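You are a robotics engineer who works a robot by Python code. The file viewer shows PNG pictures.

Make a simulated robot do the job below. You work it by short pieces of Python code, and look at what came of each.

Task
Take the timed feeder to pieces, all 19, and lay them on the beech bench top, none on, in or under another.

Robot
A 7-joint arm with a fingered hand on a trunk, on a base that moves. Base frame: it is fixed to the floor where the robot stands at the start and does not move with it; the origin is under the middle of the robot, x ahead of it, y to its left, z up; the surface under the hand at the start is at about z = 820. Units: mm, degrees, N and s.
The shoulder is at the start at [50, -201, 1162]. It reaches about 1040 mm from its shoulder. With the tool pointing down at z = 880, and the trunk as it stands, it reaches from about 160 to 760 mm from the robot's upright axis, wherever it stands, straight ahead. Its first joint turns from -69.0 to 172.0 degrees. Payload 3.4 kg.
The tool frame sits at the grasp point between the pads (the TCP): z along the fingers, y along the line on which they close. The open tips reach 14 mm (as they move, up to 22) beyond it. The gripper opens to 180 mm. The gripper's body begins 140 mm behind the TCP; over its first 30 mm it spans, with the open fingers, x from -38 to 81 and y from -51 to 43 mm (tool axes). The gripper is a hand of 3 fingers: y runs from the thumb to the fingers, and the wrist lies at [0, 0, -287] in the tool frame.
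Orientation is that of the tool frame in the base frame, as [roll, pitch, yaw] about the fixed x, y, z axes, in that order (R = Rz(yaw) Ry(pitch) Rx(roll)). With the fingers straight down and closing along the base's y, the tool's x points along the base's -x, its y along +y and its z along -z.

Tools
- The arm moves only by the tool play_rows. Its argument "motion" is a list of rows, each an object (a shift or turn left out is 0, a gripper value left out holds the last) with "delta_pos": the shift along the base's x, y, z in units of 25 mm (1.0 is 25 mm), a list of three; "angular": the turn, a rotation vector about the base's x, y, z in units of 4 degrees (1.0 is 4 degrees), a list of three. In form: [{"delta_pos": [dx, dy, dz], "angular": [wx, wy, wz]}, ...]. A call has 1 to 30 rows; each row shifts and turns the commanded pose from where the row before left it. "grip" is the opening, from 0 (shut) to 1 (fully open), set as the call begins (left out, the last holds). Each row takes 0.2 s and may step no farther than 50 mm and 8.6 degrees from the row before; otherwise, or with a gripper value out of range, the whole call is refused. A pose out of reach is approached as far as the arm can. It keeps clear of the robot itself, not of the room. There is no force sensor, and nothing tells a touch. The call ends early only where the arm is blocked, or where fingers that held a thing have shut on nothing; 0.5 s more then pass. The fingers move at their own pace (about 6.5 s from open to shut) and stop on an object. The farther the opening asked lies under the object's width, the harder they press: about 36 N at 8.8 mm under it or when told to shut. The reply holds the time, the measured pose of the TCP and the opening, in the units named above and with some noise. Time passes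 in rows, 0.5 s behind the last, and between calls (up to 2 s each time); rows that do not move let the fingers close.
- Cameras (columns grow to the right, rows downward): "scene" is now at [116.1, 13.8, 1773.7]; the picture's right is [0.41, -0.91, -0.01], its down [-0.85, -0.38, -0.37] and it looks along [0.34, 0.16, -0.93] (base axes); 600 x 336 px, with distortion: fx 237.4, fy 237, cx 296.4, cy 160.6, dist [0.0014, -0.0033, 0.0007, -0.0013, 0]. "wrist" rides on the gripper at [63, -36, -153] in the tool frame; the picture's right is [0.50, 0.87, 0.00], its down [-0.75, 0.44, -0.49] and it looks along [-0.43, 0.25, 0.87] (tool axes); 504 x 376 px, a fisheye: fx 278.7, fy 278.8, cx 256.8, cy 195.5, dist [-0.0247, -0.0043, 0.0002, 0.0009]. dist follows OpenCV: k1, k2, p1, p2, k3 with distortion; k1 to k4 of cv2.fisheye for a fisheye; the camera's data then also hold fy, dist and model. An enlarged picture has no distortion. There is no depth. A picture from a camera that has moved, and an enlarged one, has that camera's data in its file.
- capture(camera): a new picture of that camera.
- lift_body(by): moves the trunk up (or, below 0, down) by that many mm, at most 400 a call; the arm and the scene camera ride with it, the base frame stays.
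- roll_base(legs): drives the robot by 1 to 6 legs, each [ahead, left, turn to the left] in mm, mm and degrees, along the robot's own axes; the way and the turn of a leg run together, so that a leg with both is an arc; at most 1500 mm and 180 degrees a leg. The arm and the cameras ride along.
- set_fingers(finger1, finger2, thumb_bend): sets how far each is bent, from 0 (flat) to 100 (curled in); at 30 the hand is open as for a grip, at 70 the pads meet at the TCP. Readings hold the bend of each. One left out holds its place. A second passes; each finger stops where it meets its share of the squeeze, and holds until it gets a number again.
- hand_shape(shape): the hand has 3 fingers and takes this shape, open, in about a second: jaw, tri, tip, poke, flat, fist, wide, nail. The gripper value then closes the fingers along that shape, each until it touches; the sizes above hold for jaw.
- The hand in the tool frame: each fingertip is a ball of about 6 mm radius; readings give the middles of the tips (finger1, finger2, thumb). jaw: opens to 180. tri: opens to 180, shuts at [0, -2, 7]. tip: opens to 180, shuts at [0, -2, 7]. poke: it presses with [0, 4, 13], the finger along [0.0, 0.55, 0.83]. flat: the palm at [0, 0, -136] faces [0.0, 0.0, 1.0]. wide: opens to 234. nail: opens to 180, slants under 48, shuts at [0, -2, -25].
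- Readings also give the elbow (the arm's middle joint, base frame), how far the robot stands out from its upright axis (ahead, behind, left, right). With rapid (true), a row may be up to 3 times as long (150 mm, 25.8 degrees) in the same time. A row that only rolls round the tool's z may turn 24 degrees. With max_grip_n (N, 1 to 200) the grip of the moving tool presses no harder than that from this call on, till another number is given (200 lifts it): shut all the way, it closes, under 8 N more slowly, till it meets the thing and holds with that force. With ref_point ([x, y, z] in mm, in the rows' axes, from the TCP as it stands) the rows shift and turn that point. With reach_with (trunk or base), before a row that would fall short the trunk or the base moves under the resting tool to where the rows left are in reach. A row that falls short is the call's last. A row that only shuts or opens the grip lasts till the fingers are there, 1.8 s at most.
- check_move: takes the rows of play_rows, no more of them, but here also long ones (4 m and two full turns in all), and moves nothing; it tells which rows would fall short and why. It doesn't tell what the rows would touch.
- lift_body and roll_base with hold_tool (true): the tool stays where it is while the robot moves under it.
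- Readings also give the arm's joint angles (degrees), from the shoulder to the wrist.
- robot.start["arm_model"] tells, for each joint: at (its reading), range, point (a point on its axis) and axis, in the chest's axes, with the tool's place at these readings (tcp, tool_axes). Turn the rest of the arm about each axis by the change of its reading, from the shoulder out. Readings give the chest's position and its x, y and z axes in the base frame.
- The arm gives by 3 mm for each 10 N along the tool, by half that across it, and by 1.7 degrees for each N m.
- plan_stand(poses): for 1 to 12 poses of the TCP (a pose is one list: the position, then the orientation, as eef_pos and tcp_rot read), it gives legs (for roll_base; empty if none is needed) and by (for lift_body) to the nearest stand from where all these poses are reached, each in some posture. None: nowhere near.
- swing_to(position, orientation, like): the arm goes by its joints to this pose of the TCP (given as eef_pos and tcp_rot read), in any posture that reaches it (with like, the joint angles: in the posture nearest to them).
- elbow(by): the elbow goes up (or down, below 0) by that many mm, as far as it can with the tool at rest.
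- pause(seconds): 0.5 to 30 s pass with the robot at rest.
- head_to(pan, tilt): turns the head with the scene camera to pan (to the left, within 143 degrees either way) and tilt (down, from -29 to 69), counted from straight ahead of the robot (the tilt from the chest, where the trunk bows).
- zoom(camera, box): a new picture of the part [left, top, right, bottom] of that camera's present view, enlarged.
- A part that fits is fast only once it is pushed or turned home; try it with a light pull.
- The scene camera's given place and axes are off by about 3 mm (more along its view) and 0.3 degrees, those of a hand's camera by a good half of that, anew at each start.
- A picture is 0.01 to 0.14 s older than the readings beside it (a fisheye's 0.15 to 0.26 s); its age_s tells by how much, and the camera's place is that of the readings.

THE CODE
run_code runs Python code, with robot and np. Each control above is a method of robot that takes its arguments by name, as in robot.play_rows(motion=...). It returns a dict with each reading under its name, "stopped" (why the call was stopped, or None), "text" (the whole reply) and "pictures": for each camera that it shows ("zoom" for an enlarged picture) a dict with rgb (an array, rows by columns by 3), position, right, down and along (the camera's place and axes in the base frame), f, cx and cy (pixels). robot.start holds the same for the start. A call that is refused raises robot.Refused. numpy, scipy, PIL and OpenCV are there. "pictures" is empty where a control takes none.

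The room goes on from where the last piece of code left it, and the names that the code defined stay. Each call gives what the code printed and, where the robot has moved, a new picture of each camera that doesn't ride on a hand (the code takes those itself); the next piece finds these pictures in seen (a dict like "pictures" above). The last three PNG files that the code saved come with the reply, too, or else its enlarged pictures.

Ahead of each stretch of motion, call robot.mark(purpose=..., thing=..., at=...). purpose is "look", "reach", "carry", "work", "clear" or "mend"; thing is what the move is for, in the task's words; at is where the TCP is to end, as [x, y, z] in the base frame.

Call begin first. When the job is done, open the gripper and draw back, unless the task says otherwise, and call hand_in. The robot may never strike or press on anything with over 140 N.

Request:
begin()

```text
The code runs in /workdir/runs/start0.
time_s: 0.0
eef_pos: [403.5, -324.8, 1066.4]
tcp_rot: [179.8, -0.2, 179.9]
grip_width: 180.1
shape: jaw
bend: [30.0, 30.0, 30.0]
fingertips: [[82.5, 48.4, 6.8], [-82.9, 48.4, 6.6], [0.1, -96.2, 7.2]]
joint angles: [0.0, 124.1, 14.8, 113.0, -56.1, 83.5, 117.4]
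elbow: [104.6, -512.7, 1381.7]
trunk travel left (down, up): [-269.0, 273.0]
robot x, y, heading: [2.0, -1.4, 0.1]
stands out: [496.0, 255.0, 238.0, 608.0]
chest position: [33.7, -6.2, 1162.9]
chest axes: [[0.9946, 0.0005, -0.104], [0.0, 1.0, 0.0052], [0.104, -0.0052, 0.9946]]
head pan, tilt: [24.0, 68.1]
at 0 s; pictures: scene
```

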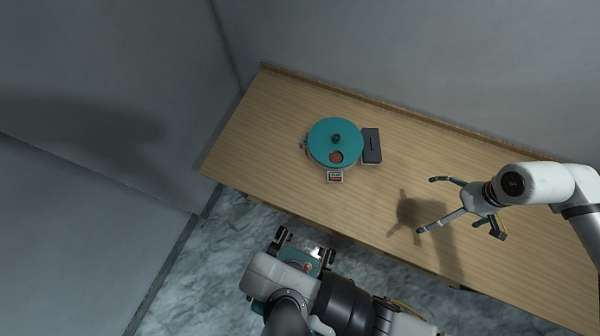

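```python
print(robot.start.keys())
print(robot.start['text'])
print(robot.start['arm_model'])
z=robot.zoom(camera='scene',box=[290,100,400,200])
print(z['text'])
p=z['pictures']['zoom']
print({k:(v if k!='rgb' else v.shape) for k,v in p.items()})
w=robot.capture(camera='wrist')
from PIL import Image
Image.fromarray(p['rgb']).save('z.png')
Image.fromarray(w['pictures']['wrist']['rgb']).save('w.png')
print({k:(v if k!='rgb' else v.shape) for k,v in w['pictures']['wrist'].items()})
```

```text
dict_keys(['stopped', 'text', 'time_s', 'eef_pos', 'tcp_rot', 'grip_width', 'shape', 'bend', 'fingertips', 'joint angles', 'elbow', 'trunk travel left (down, up)', 'robot x, y, heading', 'stands out', 'chest position', 'chest axes', 'head pan, tilt', 'pictures', 'arm_model'])
time_s: 0.0
eef_pos: [403.5, -324.8, 1066.4]
tcp_rot: [179.8, -0.2, 179.9]
grip_width: 180.1
shape: jaw
bend: [30.0, 30.0, 30.0]
fingertips: [[82.5, 48.4, 6.8], [-82.9, 48.4, 6.6], [0.1, -96.2, 7.2]]
joint angles: [0.0, 124.1, 14.8, 113.0, -56.1, 83.5, 117.4]
elbow: [104.6, -512.7, 1381.7]
trunk travel left (down, up): [-269.0, 273.0]
robot x, y, heading: [2.0, -1.4, 0.1]
stands out: [496.0, 255.0, 238.0, 608.0]
chest position: [33.7, -6.2, 1162.9]
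chest axes: [[0.9946, 0.0005, -0.104], [0.0, 1.0, 0.0052], [0.104, -0.0052, 0.9946]]
head pan, tilt: [24.0, 68.1]
{'at': [0.01, 124.07, 14.85, 112.99, -56.15, 83.53, 117.42], 'range': [[-66.0, 170.0], [-23.0, 147.0], [-147.0, 147.0], [2.0, 144.0], [-164.0, 164.0], [-115.0, 115.0], [-172.0, 172.0]], 'point': [[17.2, -120.0, 1.0], [17.2, -194.9, 1.4], [17.0, -290.2, 66.6], [47.5, -507.9, 225.5], [160.8, -478.7, 242.2], [345.5, -309.9, 232.7], [351.3, -310.4, 178.0]], 'axis': [[-0.0005, -1.0, 0.0052], [-1.0, 0.0005, -0.0024], [-0.0018, -0.8254, 0.5645], [-0.2579, 0.5458, 0.7973], [0.8901, 0.4551, -0.0236], [-0.4557, 0.8883, -0.0568], [0.1052, -0.0096, -0.9944]], 'slides': [False, False, False, False, False, False, False], 'tcp': [375.7, -312.6, -52.9], 'tool_axes': [[-0.9945, 0.0015, -0.1052], [0.0025, 1.0, -0.0094], [0.1052, -0.0096, -0.9944]]}
3.31 times; it has an f, cx and cy of its own
{'position': array([ 116.1,   13.8, 1773.7]), 'right': array([ 0.4068, -0.9135, -0.0057]), 'down': array([-0.8484, -0.3755, -0.373 ]), 'along': array([ 0.3386,  0.1566, -0.9278]), 'f': 785.7, 'cx': 138.6, 'cy': 201.2, 'age_s': 0.041, 'rgb': (332, 600, 3)}
{'position': array([ 340.4, -359.2, 1219.7]), 'right': array([-4.990e-01,  8.666e-01,  5.000e-04]), 'down': array([0.7543, 0.434 , 0.4926]), 'along': array([ 0.4267,  0.2462, -0.8703]), 'f': 278.7, 'cx': 256.8, 'cy': 195.5, 'fy': 278.8, 'dist': array([-0.0247, -0.0043,  0.0002,  0.0009]), 'model': 'fisheye', 'age_s': 0.238, 'rgb': (376, 504, 3)}
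at 0 s; pictures: z.png, w.png
```

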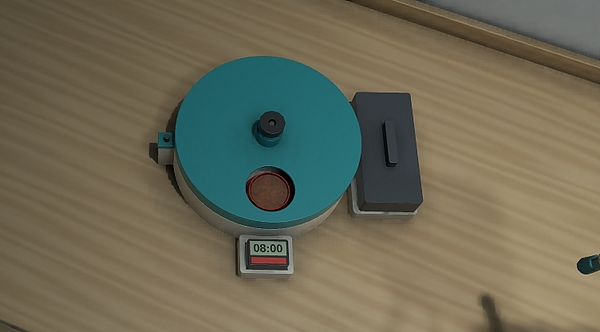

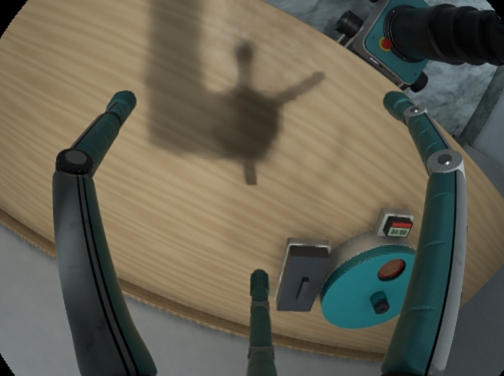

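```python
import cv2
def zoom(cam,box,name=None):
    z=robot.zoom(camera=cam,box=list(map(float,box)))
    p=z['pictures']['zoom']
    if name: Image.fromarray(p['rgb']).save(name)
    return p
def up(p,name,s=2):
    im=Image.fromarray(p['rgb']); im=im.resize((int(im.width*s),int(im.height*s)),Image.LANCZOS); im.save(name)
z1=zoom('scene',[290,115,390,171]); up(z1,'a.png')
z2=zoom('scene',[290,140,390,196]); up(z2,'b.png')
z3=zoom('wrist',[265,200,435,335]); up(z3,'c.png')
for p in (z1,z2,z3):print({k:(v if k!='rgb' else v.shape) for k,v in p.items()})
```

```text
{'position': array([ 116.1,   13.8, 1773.7]), 'right': array([ 0.4068, -0.9135, -0.0057]), 'down': array([-0.8484, -0.3755, -0.373 ]), 'along': array([ 0.3386,  0.1566, -0.9278]), 'f': 1403.1, 'cx': 41.6, 'cy': 270.5, 'age_s': 0.041, 'rgb': (332, 600, 3)}
{'position': array([ 116.1,   13.8, 1773.7]), 'right': array([ 0.4068, -0.9135, -0.0057]), 'down': array([-0.8484, -0.3755, -0.373 ]), 'along': array([ 0.3386,  0.1566, -0.9278]), 'f': 1403.1, 'cx': 41.6, 'cy': 122.1, 'age_s': 0.041, 'rgb': (332, 600, 3)}
{'position': array([ 340.4, -359.2, 1219.7]), 'right': array([-4.990e-01,  8.666e-01,  5.000e-04]), 'down': array([0.7543, 0.434 , 0.4926]), 'along': array([ 0.4267,  0.2462, -0.8703]), 'f': 609.3, 'cx': -18.0, 'cy': 42.6, 'age_s': 0.238, 'rgb': (504, 504, 3)}
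at 0 s; pictures: a.png, b.png, c.png
```

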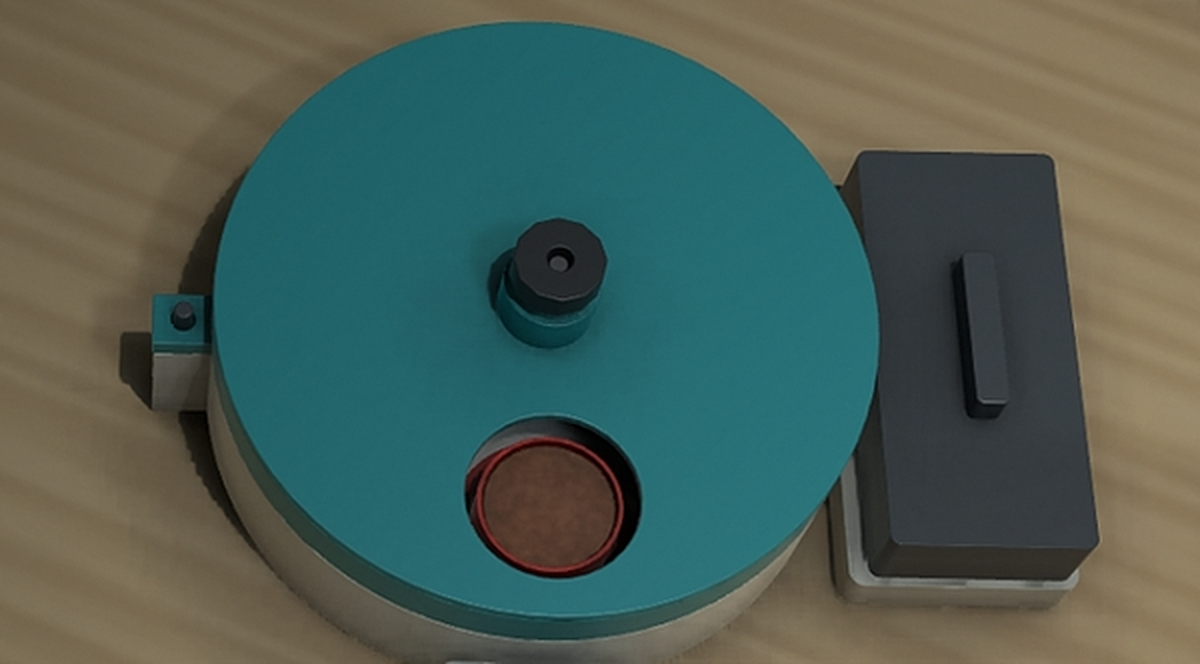

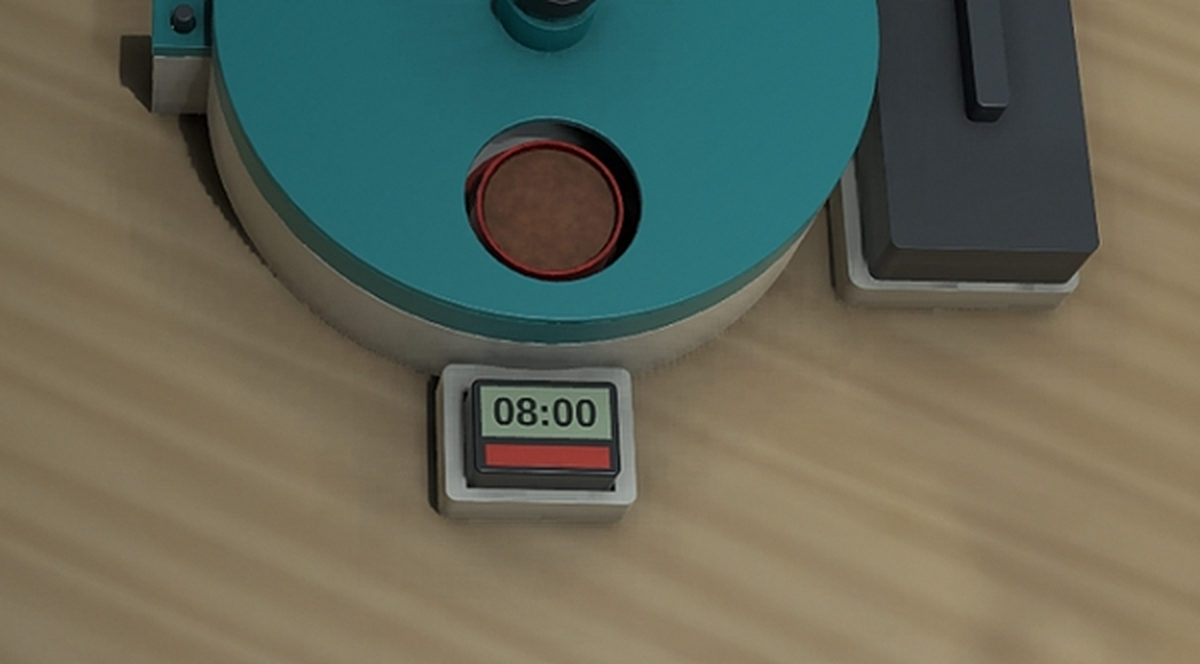

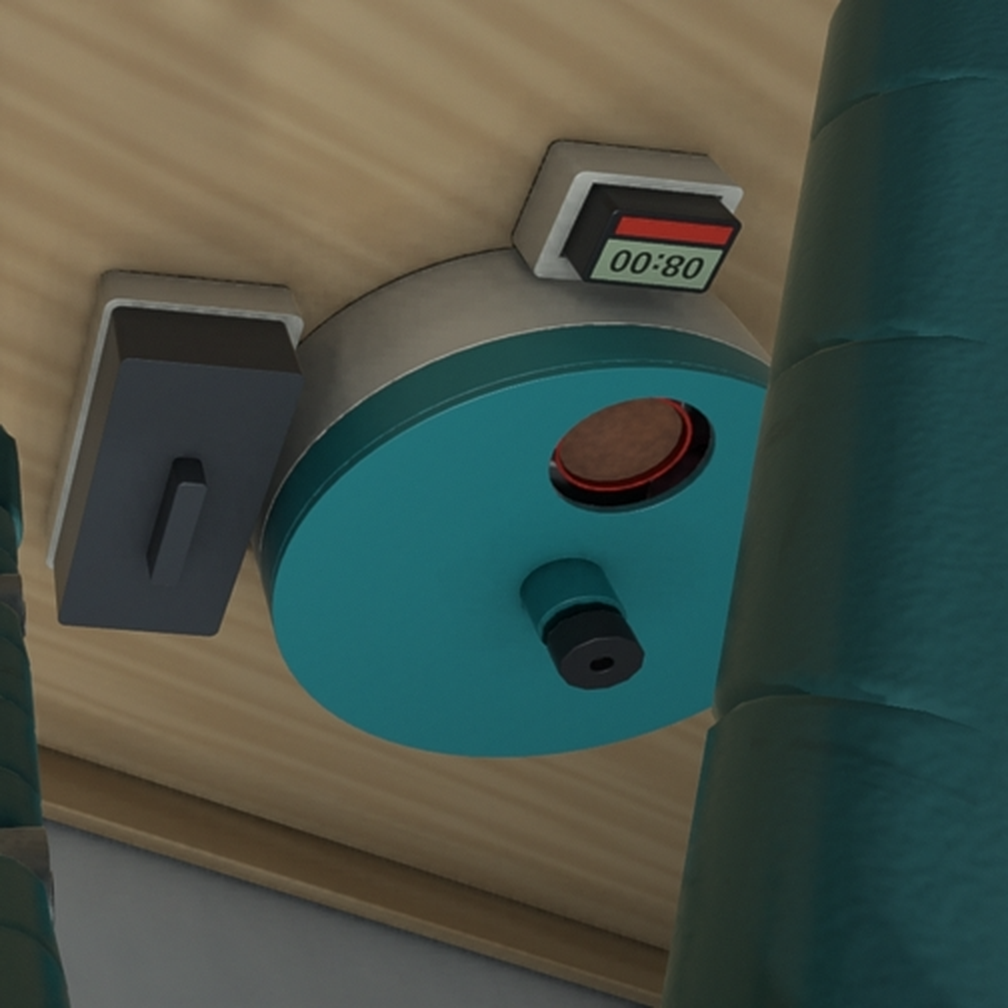

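```python
np.set_printoptions(precision=1,suppress=True)
def ray(p,u,v):
    if 'dist' in p:
        K=np.array([[p['f'],0,p['cx']],[0,p.get('fy',p['f']),p['cy']],[0,0,1.]])
        pt=np.array([[[u,v]]],float)
        if p.get('model')=='fisheye': x,y=cv2.fisheye.undistortPoints(pt,K,np.array(p['dist'],float))[0,0]
        else: x,y=cv2.undistortPoints(pt,K,np.array(p['dist'],float))[0,0]
    else:
        x=(u-p['cx'])/p['f']; y=(v-p['cy'])/p.get('fy',p['f'])
    d=x*p['right']+y*p['down']+p['along']
    return np.array(p['position'],float),d/np.linalg.norm(d)
def S(u,v,s=2): return ((u+.5)/s-.5,(v+.5)/s-.5)
def onz(p,u,v,z,s=2):
    o,d=ray(p,*S(u,v,s)); return o+d*(z-o[2])/d[2]
def tri(*obs,s=2):
    A=np.zeros((3,3));b=np.zeros(3);rs=[]
    for p,u,v in obs:
        o,d=ray(p,*S(u,v,s));M=np.eye(3)-np.outer(d,d);A+=M;b+=M@o;rs.append((o,M))
    X=np.linalg.solve(A,b)
    return X,[round(float(np.linalg.norm(M@(X-o))),1) for o,M in rs]
def proj(p,X,s=1):
    X=np.atleast_2d(np.array(X,float))-p['position']
    c=np.stack([X@p['right'],X@p['down'],X@p['along']],1)
    if 'dist' in p:
        K=np.array([[p['f'],0,p['cx']],[0,p.get('fy',p['f']),p['cy']],[0,0,1.]])
        if p.get('model')=='fisheye': uv=cv2.fisheye.projectPoints(c[None],np.zeros(3),np.zeros(3),K,np.array(p['dist'],float))[0][0]
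        else: uv=cv2.projectPoints(c,np.zeros(3),np.zeros(3),K,np.array(p['dist'],float))[0][:,0]
    else:
        uv=np.stack([p['cx']+p['f']*c[:,0]/c[:,2],p['cy']+p.get('fy',p['f'])*c[:,1]/c[:,2]],1)
    return (uv+.5)*s-.5
print('knob top',tri((z1,560,259),(z3,601,662)))
print('cover FR',tri((z1,1099,547),(z3,120,360)))
print('cover FL',tri((z1,890,545),(z3,302,374)))
print('cover BR',tri((z1,1053,154),(z3,58,624)))
print('cover BL',tri((z1,860,151),(z3,217,636)))
print('handle F',tri((z1,992,403),(z3,192,483)))
print('handle B',tri((z1,978,253),(z3,165,585)))
print('timer FR',tri((z2,620,474),(z3,616,210)))
print('timer FL',tri((z2,476,470),(z3,742,223)))
print('timer BL',tri((z2,473,379),(z3,709,293)))
print('timer BR',tri((z2,618,382),(z3,586,283)))
print('sock FR',tri((z2,636,503),(z3,577,172)))
print('sock FR bottom',tri((z2,624,522),(z3,553,141)))
print('bat tray FR top',tri((z2,1077,291),(z3,105,299)))
print('bat tray FR bot',tri((z2,1058,309),(z3,105,270)))
print('hole centre',tri((z2,553,199),(z3,632,453)))
z4=zoom('scene',[318,126,354,150]); up(z4,'a.png')
z5=zoom('scene',[292,134,328,158]); up(z5,'b.png')
z6=zoom('wrist',[360,283,400,323]); up(z6,'c.png')
sc=robot.start['pictures']['scene']
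for n,(u,v) in dict(a=(262,66),b=(194,170),c=(480,293),d=(590,327),e=(520,154)).items(): print(n,onz(sc,u,v,820,1))
```

```text
knob top (array([579.8,  51.3, 931.2]), [2.1, 2.1])
cover FR (array([ 581.6, -154.2,  877.3]), [0.8, 0.8])
cover FL (array([555.2, -89. , 874. ]), [0.5, 0.5])
cover BR (array([722. , -94.5, 877.4]), [2.3, 2.3])
cover BL (array([694.6, -30.2, 877.5]), [2.5, 2.5])
handle F (array([ 612. , -102.9,  888.9]), [1.2, 1.2])
handle B (array([664. , -80.5, 891.3]), [1.8, 1.8])
timer FR (array([443.9, -32.4, 864.6]), [0.9, 0.9])
timer FL (array([426. ,  12.5, 863.1]), [1.0, 1.0])
timer BL (array([455. ,  25.2, 864.6]), [1.5, 1.5])
timer BR (array([473.1, -20.4, 867.2]), [1.4, 1.4])
sock FR (array([443. , -41.7, 847.8]), [0.5, 0.5])
sock FR bottom (array([442.7, -41.5, 826.3]), [0.2, 0.2])
bat tray FR top (array([ 580.3, -157.6,  845.3]), [0.5, 0.5])
bat tray FR bot (array([ 579.2, -156.5,  828.1]), [0.8, 0.8])
hole centre (array([513.5,  23.4, 896.4]), [2.2, 2.2])
a [874.3 551.5 820. ]
b [248.  556.6 820. ]
c [ 266.4 -624.   820. ]
d [ 312.5 -986.1  820. ]
e [ 889.4 -707.3  820. ]
at 0 s; pictures: a.png, b.png, c.png
```

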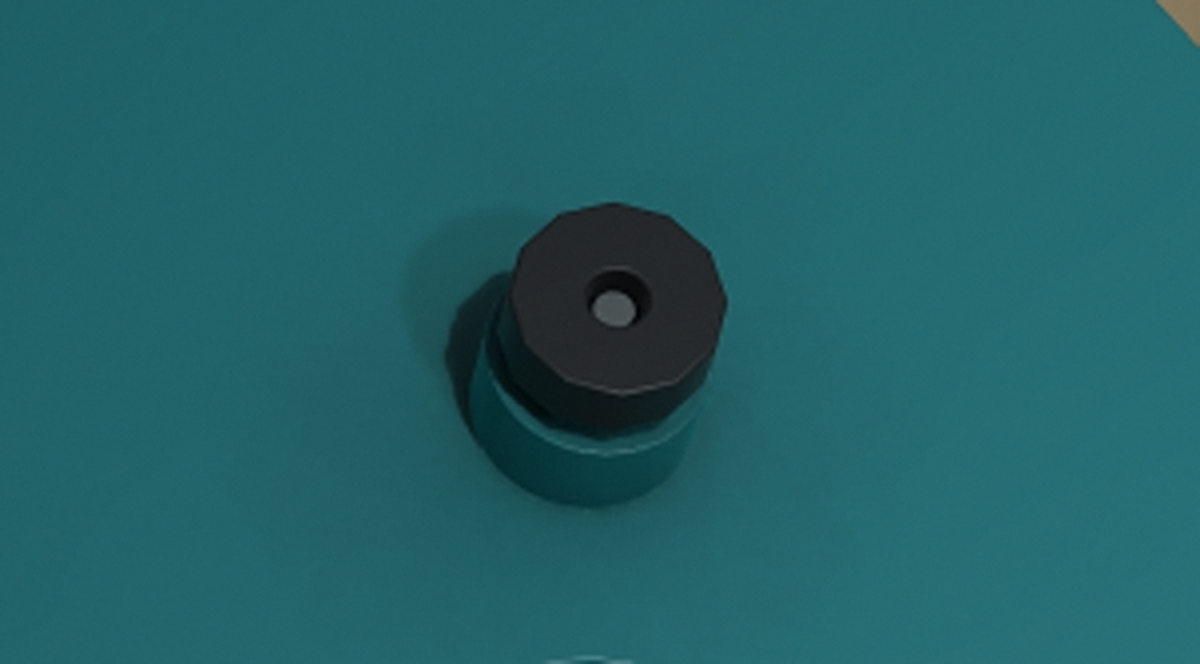

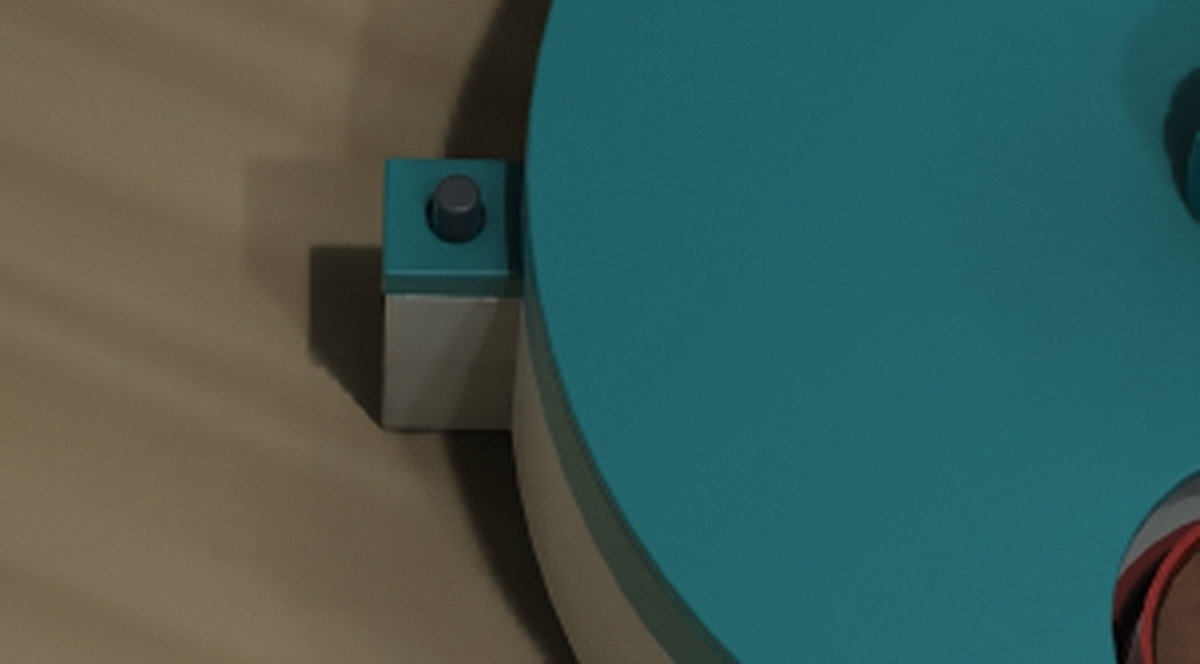

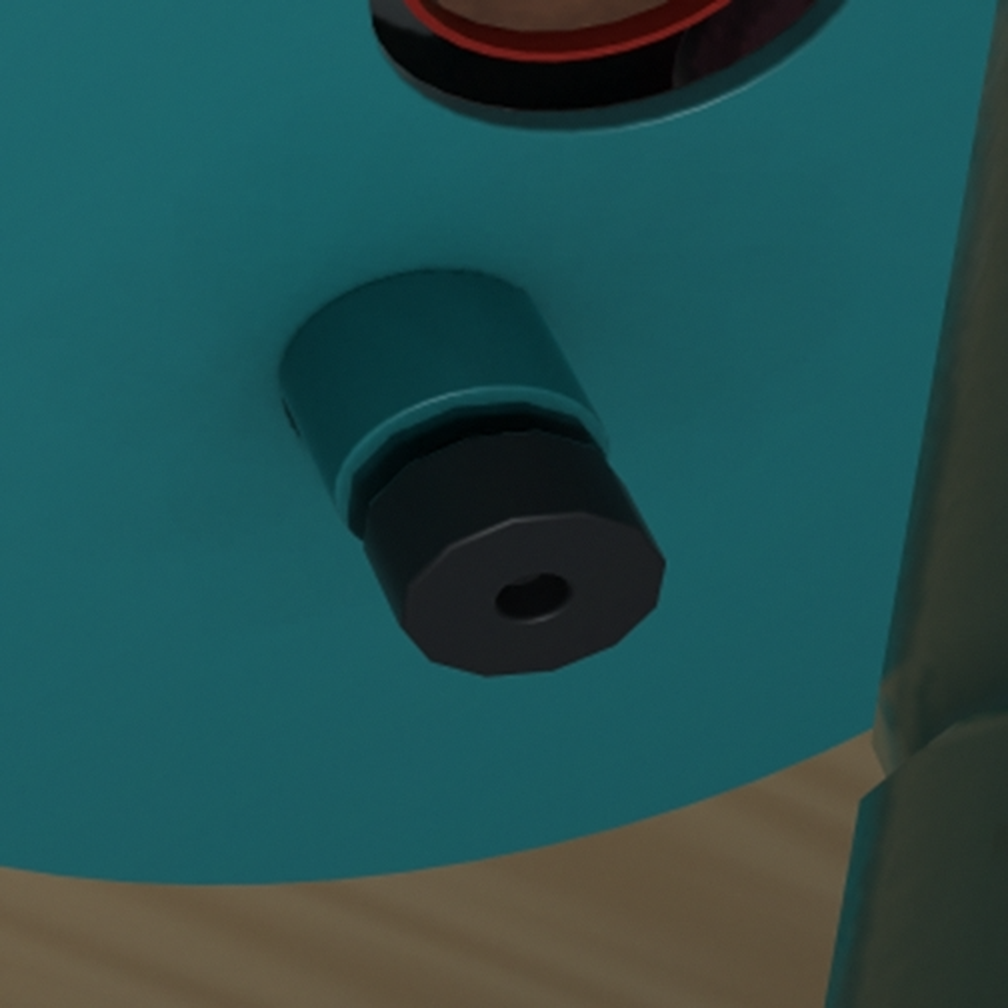

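```python
from scipy.spatial.transform import Rotation as Rot, Slerp
from scipy.optimize import least_squares
from PIL import ImageDraw
def Rdown(yaw): return Rot.from_euler('xyz',[180,0,yaw],degrees=True)
last=robot.start
cmd={'p':np.array(last['eef_pos'],float),'R':Rot.from_euler('xyz',last['tcp_rot'],degrees=True),'yaw':180.}
def brief(r):
    print('t',r['time_s'],'pos',r['eef_pos'],'rot',r['tcp_rot'],'w',r['grip_width'],'bend',r['bend'],'stop',r['stopped'])
    print('   tips',r['fingertips'],'q',r['joint angles'],'elb',r['elbow'])
def blend(pts,rad):
    pts=[np.array(p,float) for p in pts]
    out=[pts[0]]
    for i in range(1,len(pts)-1):
        a,b,c=pts[i-1],pts[i],pts[i+1]
        la,lc=np.linalg.norm(b-a),np.linalg.norm(c-b)
        r=rad[i-1] if hasattr(rad,'__len__') else rad
        ra=min(r,la*(0.5 if i>1 else 0.95)); rc=min(r,lc*(0.5 if i<len(pts)-2 else 0.95))
        p0=b+(a-b)/max(la,1e-9)*ra; p2=b+(c-b)/max(lc,1e-9)*rc
        for t in np.linspace(0,1,12): out.append((1-t)**2*p0+2*t*(1-t)*b+t*t*p2)
    out.append(pts[-1])
    return np.array(out)
def plan(pts,yaw=None,rad=40,vmax=42,v0=10,v1=5,acc=12,turn=(0,0),R1=None,slow0=0,slow1=0,nmin=1):
    """poses along a blended path from the commanded pose; the turn is spread over the way, but for turn[0]/turn[1] mm at the ends"""
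    P=blend([cmd['p']]+list(pts),rad)
    s=np.r_[0,np.cumsum(np.linalg.norm(np.diff(P,axis=0),axis=1))]; L=s[-1]
    y0=cmd['yaw']; y1=y0 if yaw is None else yaw
    T0=(cmd['R']*Rdown(y0).inv()).as_rotvec()
    T1=np.zeros(3) if R1 is None else (R1*Rdown(y1).inv()).as_rotvec()
    ang=np.hypot(abs(y1-y0),np.degrees(np.linalg.norm(T1-T0)))
    ta,tb=turn[0],L-turn[1]
    g=np.linspace(0,L,600)
    v=np.full_like(g,vmax)
    if ang>0.5: v[(g>=ta)&(g<=tb)]=min(vmax,8.0*(tb-ta)/ang)
    v[g<=slow0]=np.minimum(v[g<=slow0],v0); v[g>=L-slow1]=np.minimum(v[g>=L-slow1],v1)
    d=g[1]-g[0]
    for i in range(1,len(g)): v[i]=min(v[i],np.sqrt(v[i-1]**2+2*acc*d))
    for i in range(len(g)-2,-1,-1): v[i]=min(v[i],np.sqrt(v[i+1]**2+2*acc*d))
    t=np.r_[0,np.cumsum(d/((v[1:]+v[:-1])/2))]
    n=max(nmin,int(np.ceil(t[-1]-1e-6)))
    out=[]
    for k in range(1,n+1):
        sk=np.interp(t[-1]*k/n,t,g)
        p=np.array([np.interp(sk,s,P[:,j]) for j in range(3)])
        f=np.clip((sk-ta)/max(tb-ta,1e-9),0,1)
        yk=y0+(y1-y0)*f
        out.append((p,Rot.from_rotvec(T0+(T1-T0)*f)*Rdown(yk),yk))
    return out
def rows_of(poses):
    p,R=cmd['p'],cmd['R'];rows=[]
    for q,Q,_ in poses:
        rows.append({'delta_pos':[float(x) for x in (q-p)/25],'angular':[float(x) for x in np.degrees((Q*R.inv()).as_rotvec())/4]}); p,R=q,Q
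    return rows
def play(poses,w=None,F=None,quiet=False,**kw):
    global last
    for i in range(0,len(poses),30):
        part=poses[i:i+30]
        a=dict(kw)
        if i==0:
            if w is not None: a['grip']=float(np.clip(w/180,0,1))
            if F is not None: a['max_grip_n']=F
        last=robot.play_rows(motion=rows_of(part),**a)
        cmd['p'],cmd['R'],cmd['yaw']=part[-1]
        if last['stopped']:
            print(last['text']); raise RuntimeError('stopped')
    if not quiet: brief(last)
    return last
def hold(n=1): return [(cmd['p'].copy(),cmd['R'],cmd['yaw'])]*n
def check(poses): print(robot.check_move(motion=rows_of(poses))['text'])
ps=plan([[560,-160,1020],[638,-92,960]],yaw=203,rad=80)
print(len(ps)); check(ps)
for tgt,yw in [([638,-92,880],203),([700,-65,835],203),([580,51,920],203),([650,80,840],203),([450,-4,850],203),([650,-550,860],180),([400,-650,860],180),([330,200,840],203),([500,330,840],230),([760,-300,840],203)]:
    print(tgt); check([(np.array(tgt,float),Rdown(yw),yw)])
```

```text
11
would fall short: row 9, 10, 11 (row 9: joint 1, 2 at its end (1 is at the shoulder); short by 11.0 mm and 1.0 degrees; another posture of the arm reaches the last pose; with reach_with the robot looks for a place from which the rows are in reach)
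fingertips at the last pose, as now bent (base frame): [[542.0, -78.0, 954.0], [695.0, -13.0, 954.0], [675.0, -178.0, 955.0]]
[638, -92, 880]
would fall short: row 1 (row 1: joint 1, 2 at its end (1 is at the shoulder); short by 49.0 mm and 3.0 degrees; another posture of the arm reaches the last pose; with reach_with the robot looks for a place from which the rows are in reach)
fingertips at the last pose, as now bent (base frame): [[542.0, -78.0, 874.0], [695.0, -13.0, 874.0], [675.0, -178.0, 875.0]]
[700, -65, 835]
would fall short: row 1 (row 1: joint 1, 2 at its end (1 is at the shoulder); short by 123.0 mm and 7.0 degrees; another posture of the arm reaches the last pose; with reach_with the robot looks for a place from which the rows are in reach)
fingertips at the last pose, as now bent (base frame): [[604.0, -51.0, 829.0], [757.0, 14.0, 829.0], [737.0, -151.0, 830.0]]
[580, 51, 920]
would fall short: row 1 (row 1: joint 1, 2 at its end (1 is at the shoulder); short by 134.0 mm and 7.0 degrees; another posture of the arm reaches the last pose; with reach_with the robot looks for a place from which the rows are in reach)
fingertips at the last pose, as now bent (base frame): [[484.0, 65.0, 914.0], [637.0, 130.0, 914.0], [617.0, -35.0, 915.0]]
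[650, 80, 840]
would fall short: row 1 (row 1: joint 1, 2 at its end (1 is at the shoulder); short by 205.0 mm and 9.0 degrees; another posture of the arm reaches the last pose; with reach_with the robot looks for a place from which the rows are in reach)
fingertips at the last pose, as now bent (base frame): [[554.0, 94.0, 834.0], [707.0, 159.0, 834.0], [687.0, -6.0, 835.0]]
[450, -4, 850]
would fall short: row 1 (row 1: joint 1, 2 at its end (1 is at the shoulder); short by 54.0 mm and 3.0 degrees; another posture of the arm reaches the last pose; with reach_with the robot looks for a place from which the rows are in reach)
fingertips at the last pose, as now bent (base frame): [[354.0, 10.0, 844.0], [507.0, 75.0, 844.0], [487.0, -90.0, 845.0]]
[650, -550, 860]
every row is in reach
fingertips at the last pose, as now bent (base frame): [[566.0, -500.0, 854.0], [732.0, -500.0, 854.0], [649.0, -644.0, 855.0]]
[400, -650, 860]
every row is in reach
fingertips at the last pose, as now bent (base frame): [[316.0, -600.0, 854.0], [482.0, -600.0, 854.0], [399.0, -744.0, 855.0]]
[330, 200, 840]
would fall short: row 1 (row 1: joint 1, 2 at its end (1 is at the shoulder); short by 254.0 mm and 11.0 degrees; another posture of the arm reaches the last pose; with reach_with the robot looks for a place from which the rows are in reach)
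fingertips at the last pose, as now bent (base frame): [[234.0, 214.0, 834.0], [387.0, 279.0, 834.0], [367.0, 114.0, 835.0]]
[500, 330, 840]
would fall short: row 1 (row 1: joint 1, 2 at its end (1 is at the shoulder); short by 391.0 mm and 28.0 degrees; another posture of the arm reaches the last pose; with reach_with the robot looks for a place from which the rows are in reach)
fingertips at the last pose, as now bent (base frame): [[409.0, 299.0, 834.0], [516.0, 427.0, 834.0], [573.0, 270.0, 835.0]]
[760, -300, 840]
would fall short: row 1 (row 1: joint 1, 2 at its end (1 is at the shoulder); short by 55.0 mm and 3.0 degrees; another posture of the arm reaches the last pose; with reach_with the robot looks for a place from which the rows are in reach)
fingertips at the last pose, as now bent (base frame): [[664.0, -286.0, 834.0], [817.0, -221.0, 834.0], [797.0, -386.0, 835.0]]
at 0 s; pictures: scene
```

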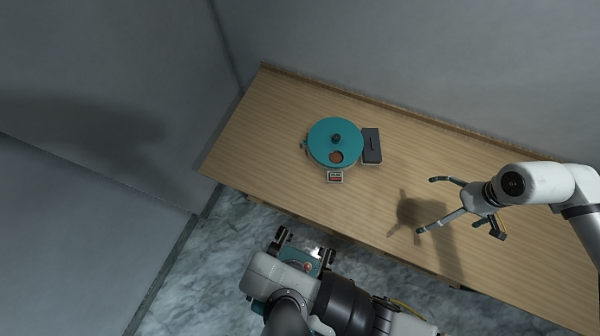

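```python
AM=robot.start['arm_model']
q_at=np.array(AM['at']);PT=np.array(AM['point']);AX=np.array(AM['axis']);AX/=np.linalg.norm(AX,axis=1)[:,None];RG=np.array(AM['range'])
def chest(r=None):
    r=r or last
    return np.array(r['chest position'],float),np.array(r['chest axes'],float).T
def fk(q,ch=None):
    cp,cR=ch or chest()
    R=np.eye(3);t=np.zeros(3);pts=[]
    for i in range(7):
        pts.append(cp+cR@(R@PT[i]+t))
        Ri=Rot.from_rotvec(AX[i]*np.radians(q[i]-q_at[i])).as_matrix()
        t=R@(PT[i]-Ri@PT[i])+t;R=R@Ri
    return cp+cR@(R@np.array(AM['tcp'])+t),cR@R@np.array(AM['tool_axes']).T,np.array(pts)
print(fk(q_at))
def ik(p,Rt,q0,ch=None,wq=0.02,lim=True):
    def f(q):
        a,R,_=fk(q,ch)
        return np.r_[a-p,np.degrees((Rot.from_matrix(R)*Rt.inv()).as_rotvec())*5,wq*(q-q0)]
    s=least_squares(f,np.clip(q0,RG[:,0]+1,RG[:,1]-1),bounds=(RG[:,0],RG[:,1]))
    return s.x,np.linalg.norm(s.fun[:6])
rng=np.random.default_rng(0)
for k in range(25):
    q0=rng.uniform(RG[:,0],RG[:,1])
    q,e=ik(np.array([580,51,900.]),Rdown(203),q0)
    if e<1: print(q,fk(q)[2][3])
print(robot.plan_stand(poses=[[700,-65,835,180,0,203],[650,100,840,180,0,203],[450,-4,850,180,0,203],[650,-550,860,180,0,180],[400,-550,860,180,0,180]]))
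```

```text
(array([ 401.9, -318.3, 1069.6]), array([[-1.,  0.,  0.],
       [ 0.,  1., -0.],
       [-0., -0., -1.]]), array([[  50.9, -126.2, 1161.5],
       [  51. , -201.1, 1161.5],
       [  57.5, -296.7, 1225.9],
       [ 104.4, -515.2, 1379.6],
       [ 218.8, -486.1, 1384.6],
       [ 401.5, -317.1, 1356.8],
       [ 401.6, -317.3, 1301.8]]))
[ 131.9    0.4 -147.    80.3  -32.6   55.5  107.5] [ 377.9 -186.5 1366.3]
[  76.3    9.3  -53.7   76.5 -119.1  115.   121.2] [ 419.1 -238.  1051.2]
[  76.1   11.1  -62.2   97.7   72.1 -115.   -35.2] [ 416.5 -247.2 1045.9]
[  76.1   11.1  -62.2   97.7   72.1 -115.   -35.2] [ 416.5 -247.2 1046. ]
[  76.1   11.1  -62.2   97.7   72.1 -115.   -35.2] [ 416.5 -247.2 1045.9]
[ 131.9    0.4 -147.    80.3  -32.6   55.5  107.6] [ 377.9 -186.5 1366.3]
{'stopped': None, 'text': 'legs: [[75.0, 0.0, 0.0]]\nby: -100.0', 'legs': [[75.0, 0.0, 0.0]], 'by': -100.0, 'pictures': {}}
at 0 s; pictures: scene
```

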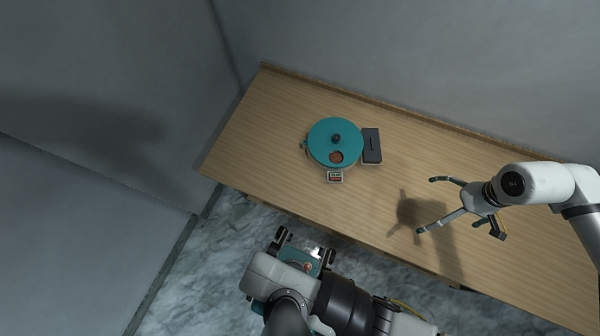

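```python
tgt=np.array([625,-100,985.])
for q3 in (-70,-85,-100,-115,-130,-140):
    q0=np.array([100,20,q3,80,-70,80,110.])
    def f(q):
        a,R,_=fk(q); return np.r_[a-tgt,np.degrees((Rot.from_matrix(R)*Rdown(203).inv()).as_rotvec())*5,q[2]-q3]
    s=least_squares(f,q0,bounds=(RG[:,0],RG[:,1])); q=s.x
    print(q,round(s.cost,2),fk(q)[2][3])
    print('   ',[list(np.round(fk(q_at+(q-q_at)*t)[0])) for t in (0.2,0.4,0.6,0.8)])
for n,(u,v) in dict(a=(283,230),b=(333,252)).items(): print(n,onz(sc,u,v,100,1))
z7=zoom('scene',[170,150,500,335]); up(z7,'a.png')
```

```text
[ 94.6  28.5 -70.   73.4 -96.9 108.2 110.6] 0.0 [ 403.5 -358.4 1164.8]
    [[np.float64(421.0), np.float64(-402.0), np.float64(1045.0)], [np.float64(460.0), np.float64(-401.0), np.float64(980.0)], [np.float64(523.0), np.float64(-318.0), np.float64(935.0)], [np.float64(583.0), np.float64(-201.0), np.float64(937.0)]]
[103.1  30.1 -85.   73.3 -86.4 100.1 110.8] 0.0 [ 396.6 -366.7 1208.3]
    [[np.float64(421.0), np.float64(-397.0), np.float64(1043.0)], [np.float64(462.0), np.float64(-384.0), np.float64(979.0)], [np.float64(525.0), np.float64(-291.0), np.float64(938.0)], [np.float64(580.0), np.float64(-177.0), np.float64(941.0)]]
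[ 111.7   30.  -100.    73.6  -76.3   92.1  109.7] 0.0 [ 388.1 -366.3 1251.8]
    [[np.float64(421.0), np.float64(-390.0), np.float64(1040.0)], [np.float64(466.0), np.float64(-363.0), np.float64(977.0)], [np.float64(527.0), np.float64(-259.0), np.float64(941.0)], [np.float64(576.0), np.float64(-148.0), np.float64(944.0)]]
[ 120.3   28.2 -115.    74.3  -65.8   84.2  107.2] 0.0 [ 377.9 -357.1 1295.2]
    [[np.float64(421.0), np.float64(-381.0), np.float64(1037.0)], [np.float64(469.0), np.float64(-338.0), np.float64(975.0)], [np.float64(528.0), np.float64(-220.0), np.float64(945.0)], [np.float64(569.0), np.float64(-115.0), np.float64(945.0)]]
[ 128.4   24.5 -130.    75.4  -54.3   76.3  103. ] 0.0 [ 365.9 -338.1 1338. ]
    [[np.float64(421.0), np.float64(-370.0), np.float64(1033.0)], [np.float64(473.0), np.float64(-306.0), np.float64(974.0)], [np.float64(524.0), np.float64(-172.0), np.float64(949.0)], [np.float64(557.0), np.float64(-76.0), np.float64(944.0)]]
[ 133.4   20.9 -140.    76.6  -45.6   71.2   99. ] 0.0 [ 356.8 -318.9 1365.6]
    [[np.float64(421.0), np.float64(-360.0), np.float64(1030.0)], [np.float64(473.0), np.float64(-280.0), np.float64(975.0)], [np.float64(517.0), np.float64(-135.0), np.float64(954.0)], [np.float64(545.0), np.float64(-47.0), np.float64(941.0)]]
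a [225.1 172.3 100. ]
b [ 232.2 -187.7  100. ]
at 0 s; pictures: a.png
```

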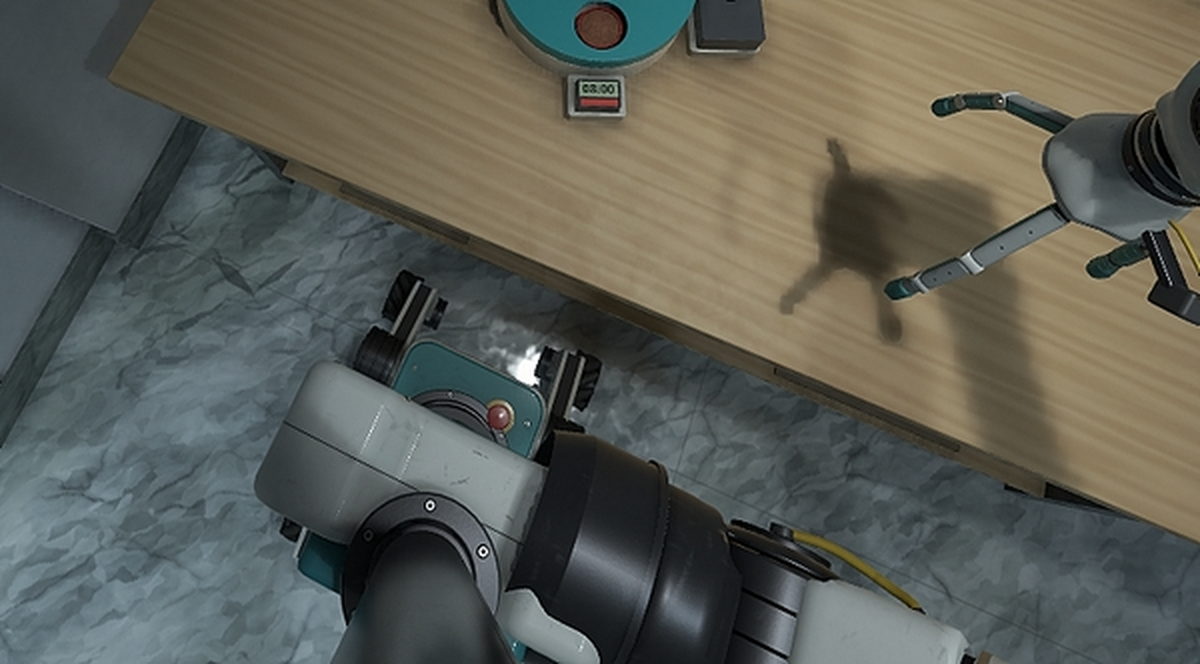

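```python
tgt=np.array([610,-150,1030.])
def f(q):
    a,R,_=fk(q); return np.r_[a-tgt,np.degrees((Rot.from_matrix(R)*Rdown(203).inv()).as_rotvec())*5,q[2]+100]
q=least_squares(f,np.array([100,20,-100,80,-70,80,110.]),bounds=(RG[:,0],RG[:,1])).x
print(q)
tips=np.array(last['fingertips'])
for t in np.linspace(0,1,11):
    a,R,pp=fk(q_at+(q-q_at)*t); T=a+tips@R.T; print(a,T[:,2].min().round(),pp[3])
robot.mark(purpose='reach',thing='battery cover of the feeder',at=[638,-92,880])
last=robot.swing_to(position=list(tgt),orientation=[180,0,-157],like=[float(x) for x in q]); print(last['text'])
cmd.update(p=tgt.copy(),R=Rdown(203),yaw=203.)
def cap(cam): return robot.capture(camera=cam)['pictures'][cam]
w1=cap('wrist'); up(w1,'a.png')
```

```text
[ 116.3   36.1 -100.    76.4  -74.6   96.   106.7]
[ 401.9 -318.3 1069.6] 1062.0 [ 104.4 -515.2 1379.6]
[ 407.6 -364.9 1067.2] 1048.0 [  66.  -548.3 1329.9]
[ 415.  -390.7 1049. ] 1017.0 [  49.9 -571.4 1271. ]
[ 430.2 -392.7 1022.4] 979.0 [  57.5 -583.9 1211.8]
[ 454.  -371.9  996.1] 944.0 [  87.4 -585.5 1161.2]
[ 483.3 -332.7  976.9] 920.0 [ 134.7 -576.4 1126.7]
[ 513.  -282.9  968. ] 911.0 [ 192.1 -557.3 1113.4]
[ 539.8 -231.7  969.2] 916.0 [ 251.4 -529.  1123.6]
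[ 563.2 -188.1  979. ] 935.0 [ 304.  -492.7 1156.3]
[ 585.7 -159.5  997.9] 969.0 [ 342.5 -450.1 1207.6]
[ 610. -150. 1030.] 1023.0 [ 361.6 -402.4 1271.4]
time_s: 5.7
eef_pos: [610.4, -149.9, 1029.8]
tcp_rot: [179.9, 0.0, -157.3]
grip_width: 180.1
shape: jaw
bend: [30.0, 30.0, 30.0]
fingertips: [[82.5, 48.4, 6.8], [-82.9, 48.4, 6.6], [0.1, -96.2, 7.2]]
joint angles: [115.2, 36.0, -97.6, 77.0, -75.8, 97.3, 108.0]
elbow: [365.0, -402.2, 1266.8]
trunk travel left (down, up): [-269.0, 273.0]
robot x, y, heading: [2.0, -1.4, 0.1]
stands out: [704.0, 255.0, 238.0, 484.0]
chest position: [35.5, -5.2, 1163.9]
chest axes: [[0.9944, 0.0004, -0.1052], [0.0, 1.0, 0.0039], [0.1052, -0.0039, 0.9944]]
head pan, tilt: [24.0, 68.1]
at 6 s; pictures: scene, a.png
```

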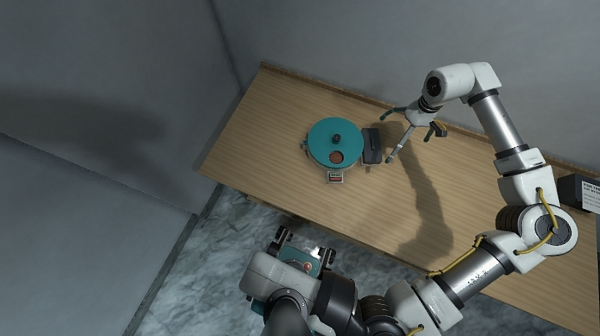

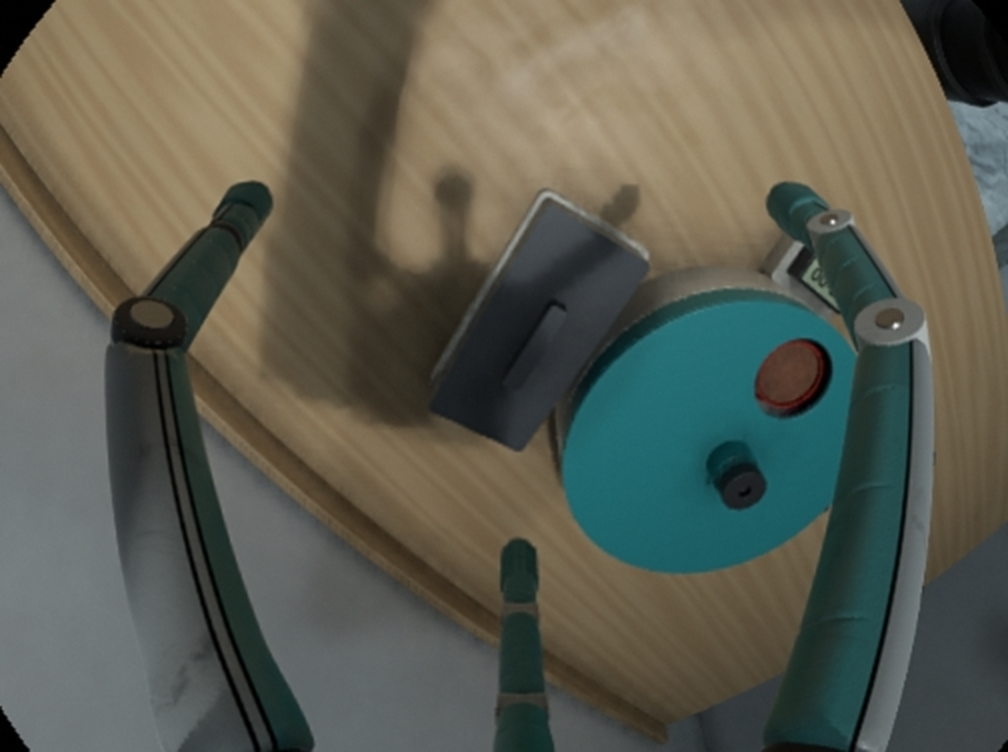

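```python
z8=zoom('scene',[545,168,600,218]); up(z8,'a.png')
z9=zoom('wrist',[200,85,345,230]); up(z9,'b.png')
z10=zoom('wrist',[340,210,395,265]); up(z10,'c.png')
```

```text
at 6 s; pictures: a.png, b.png, c.png
```

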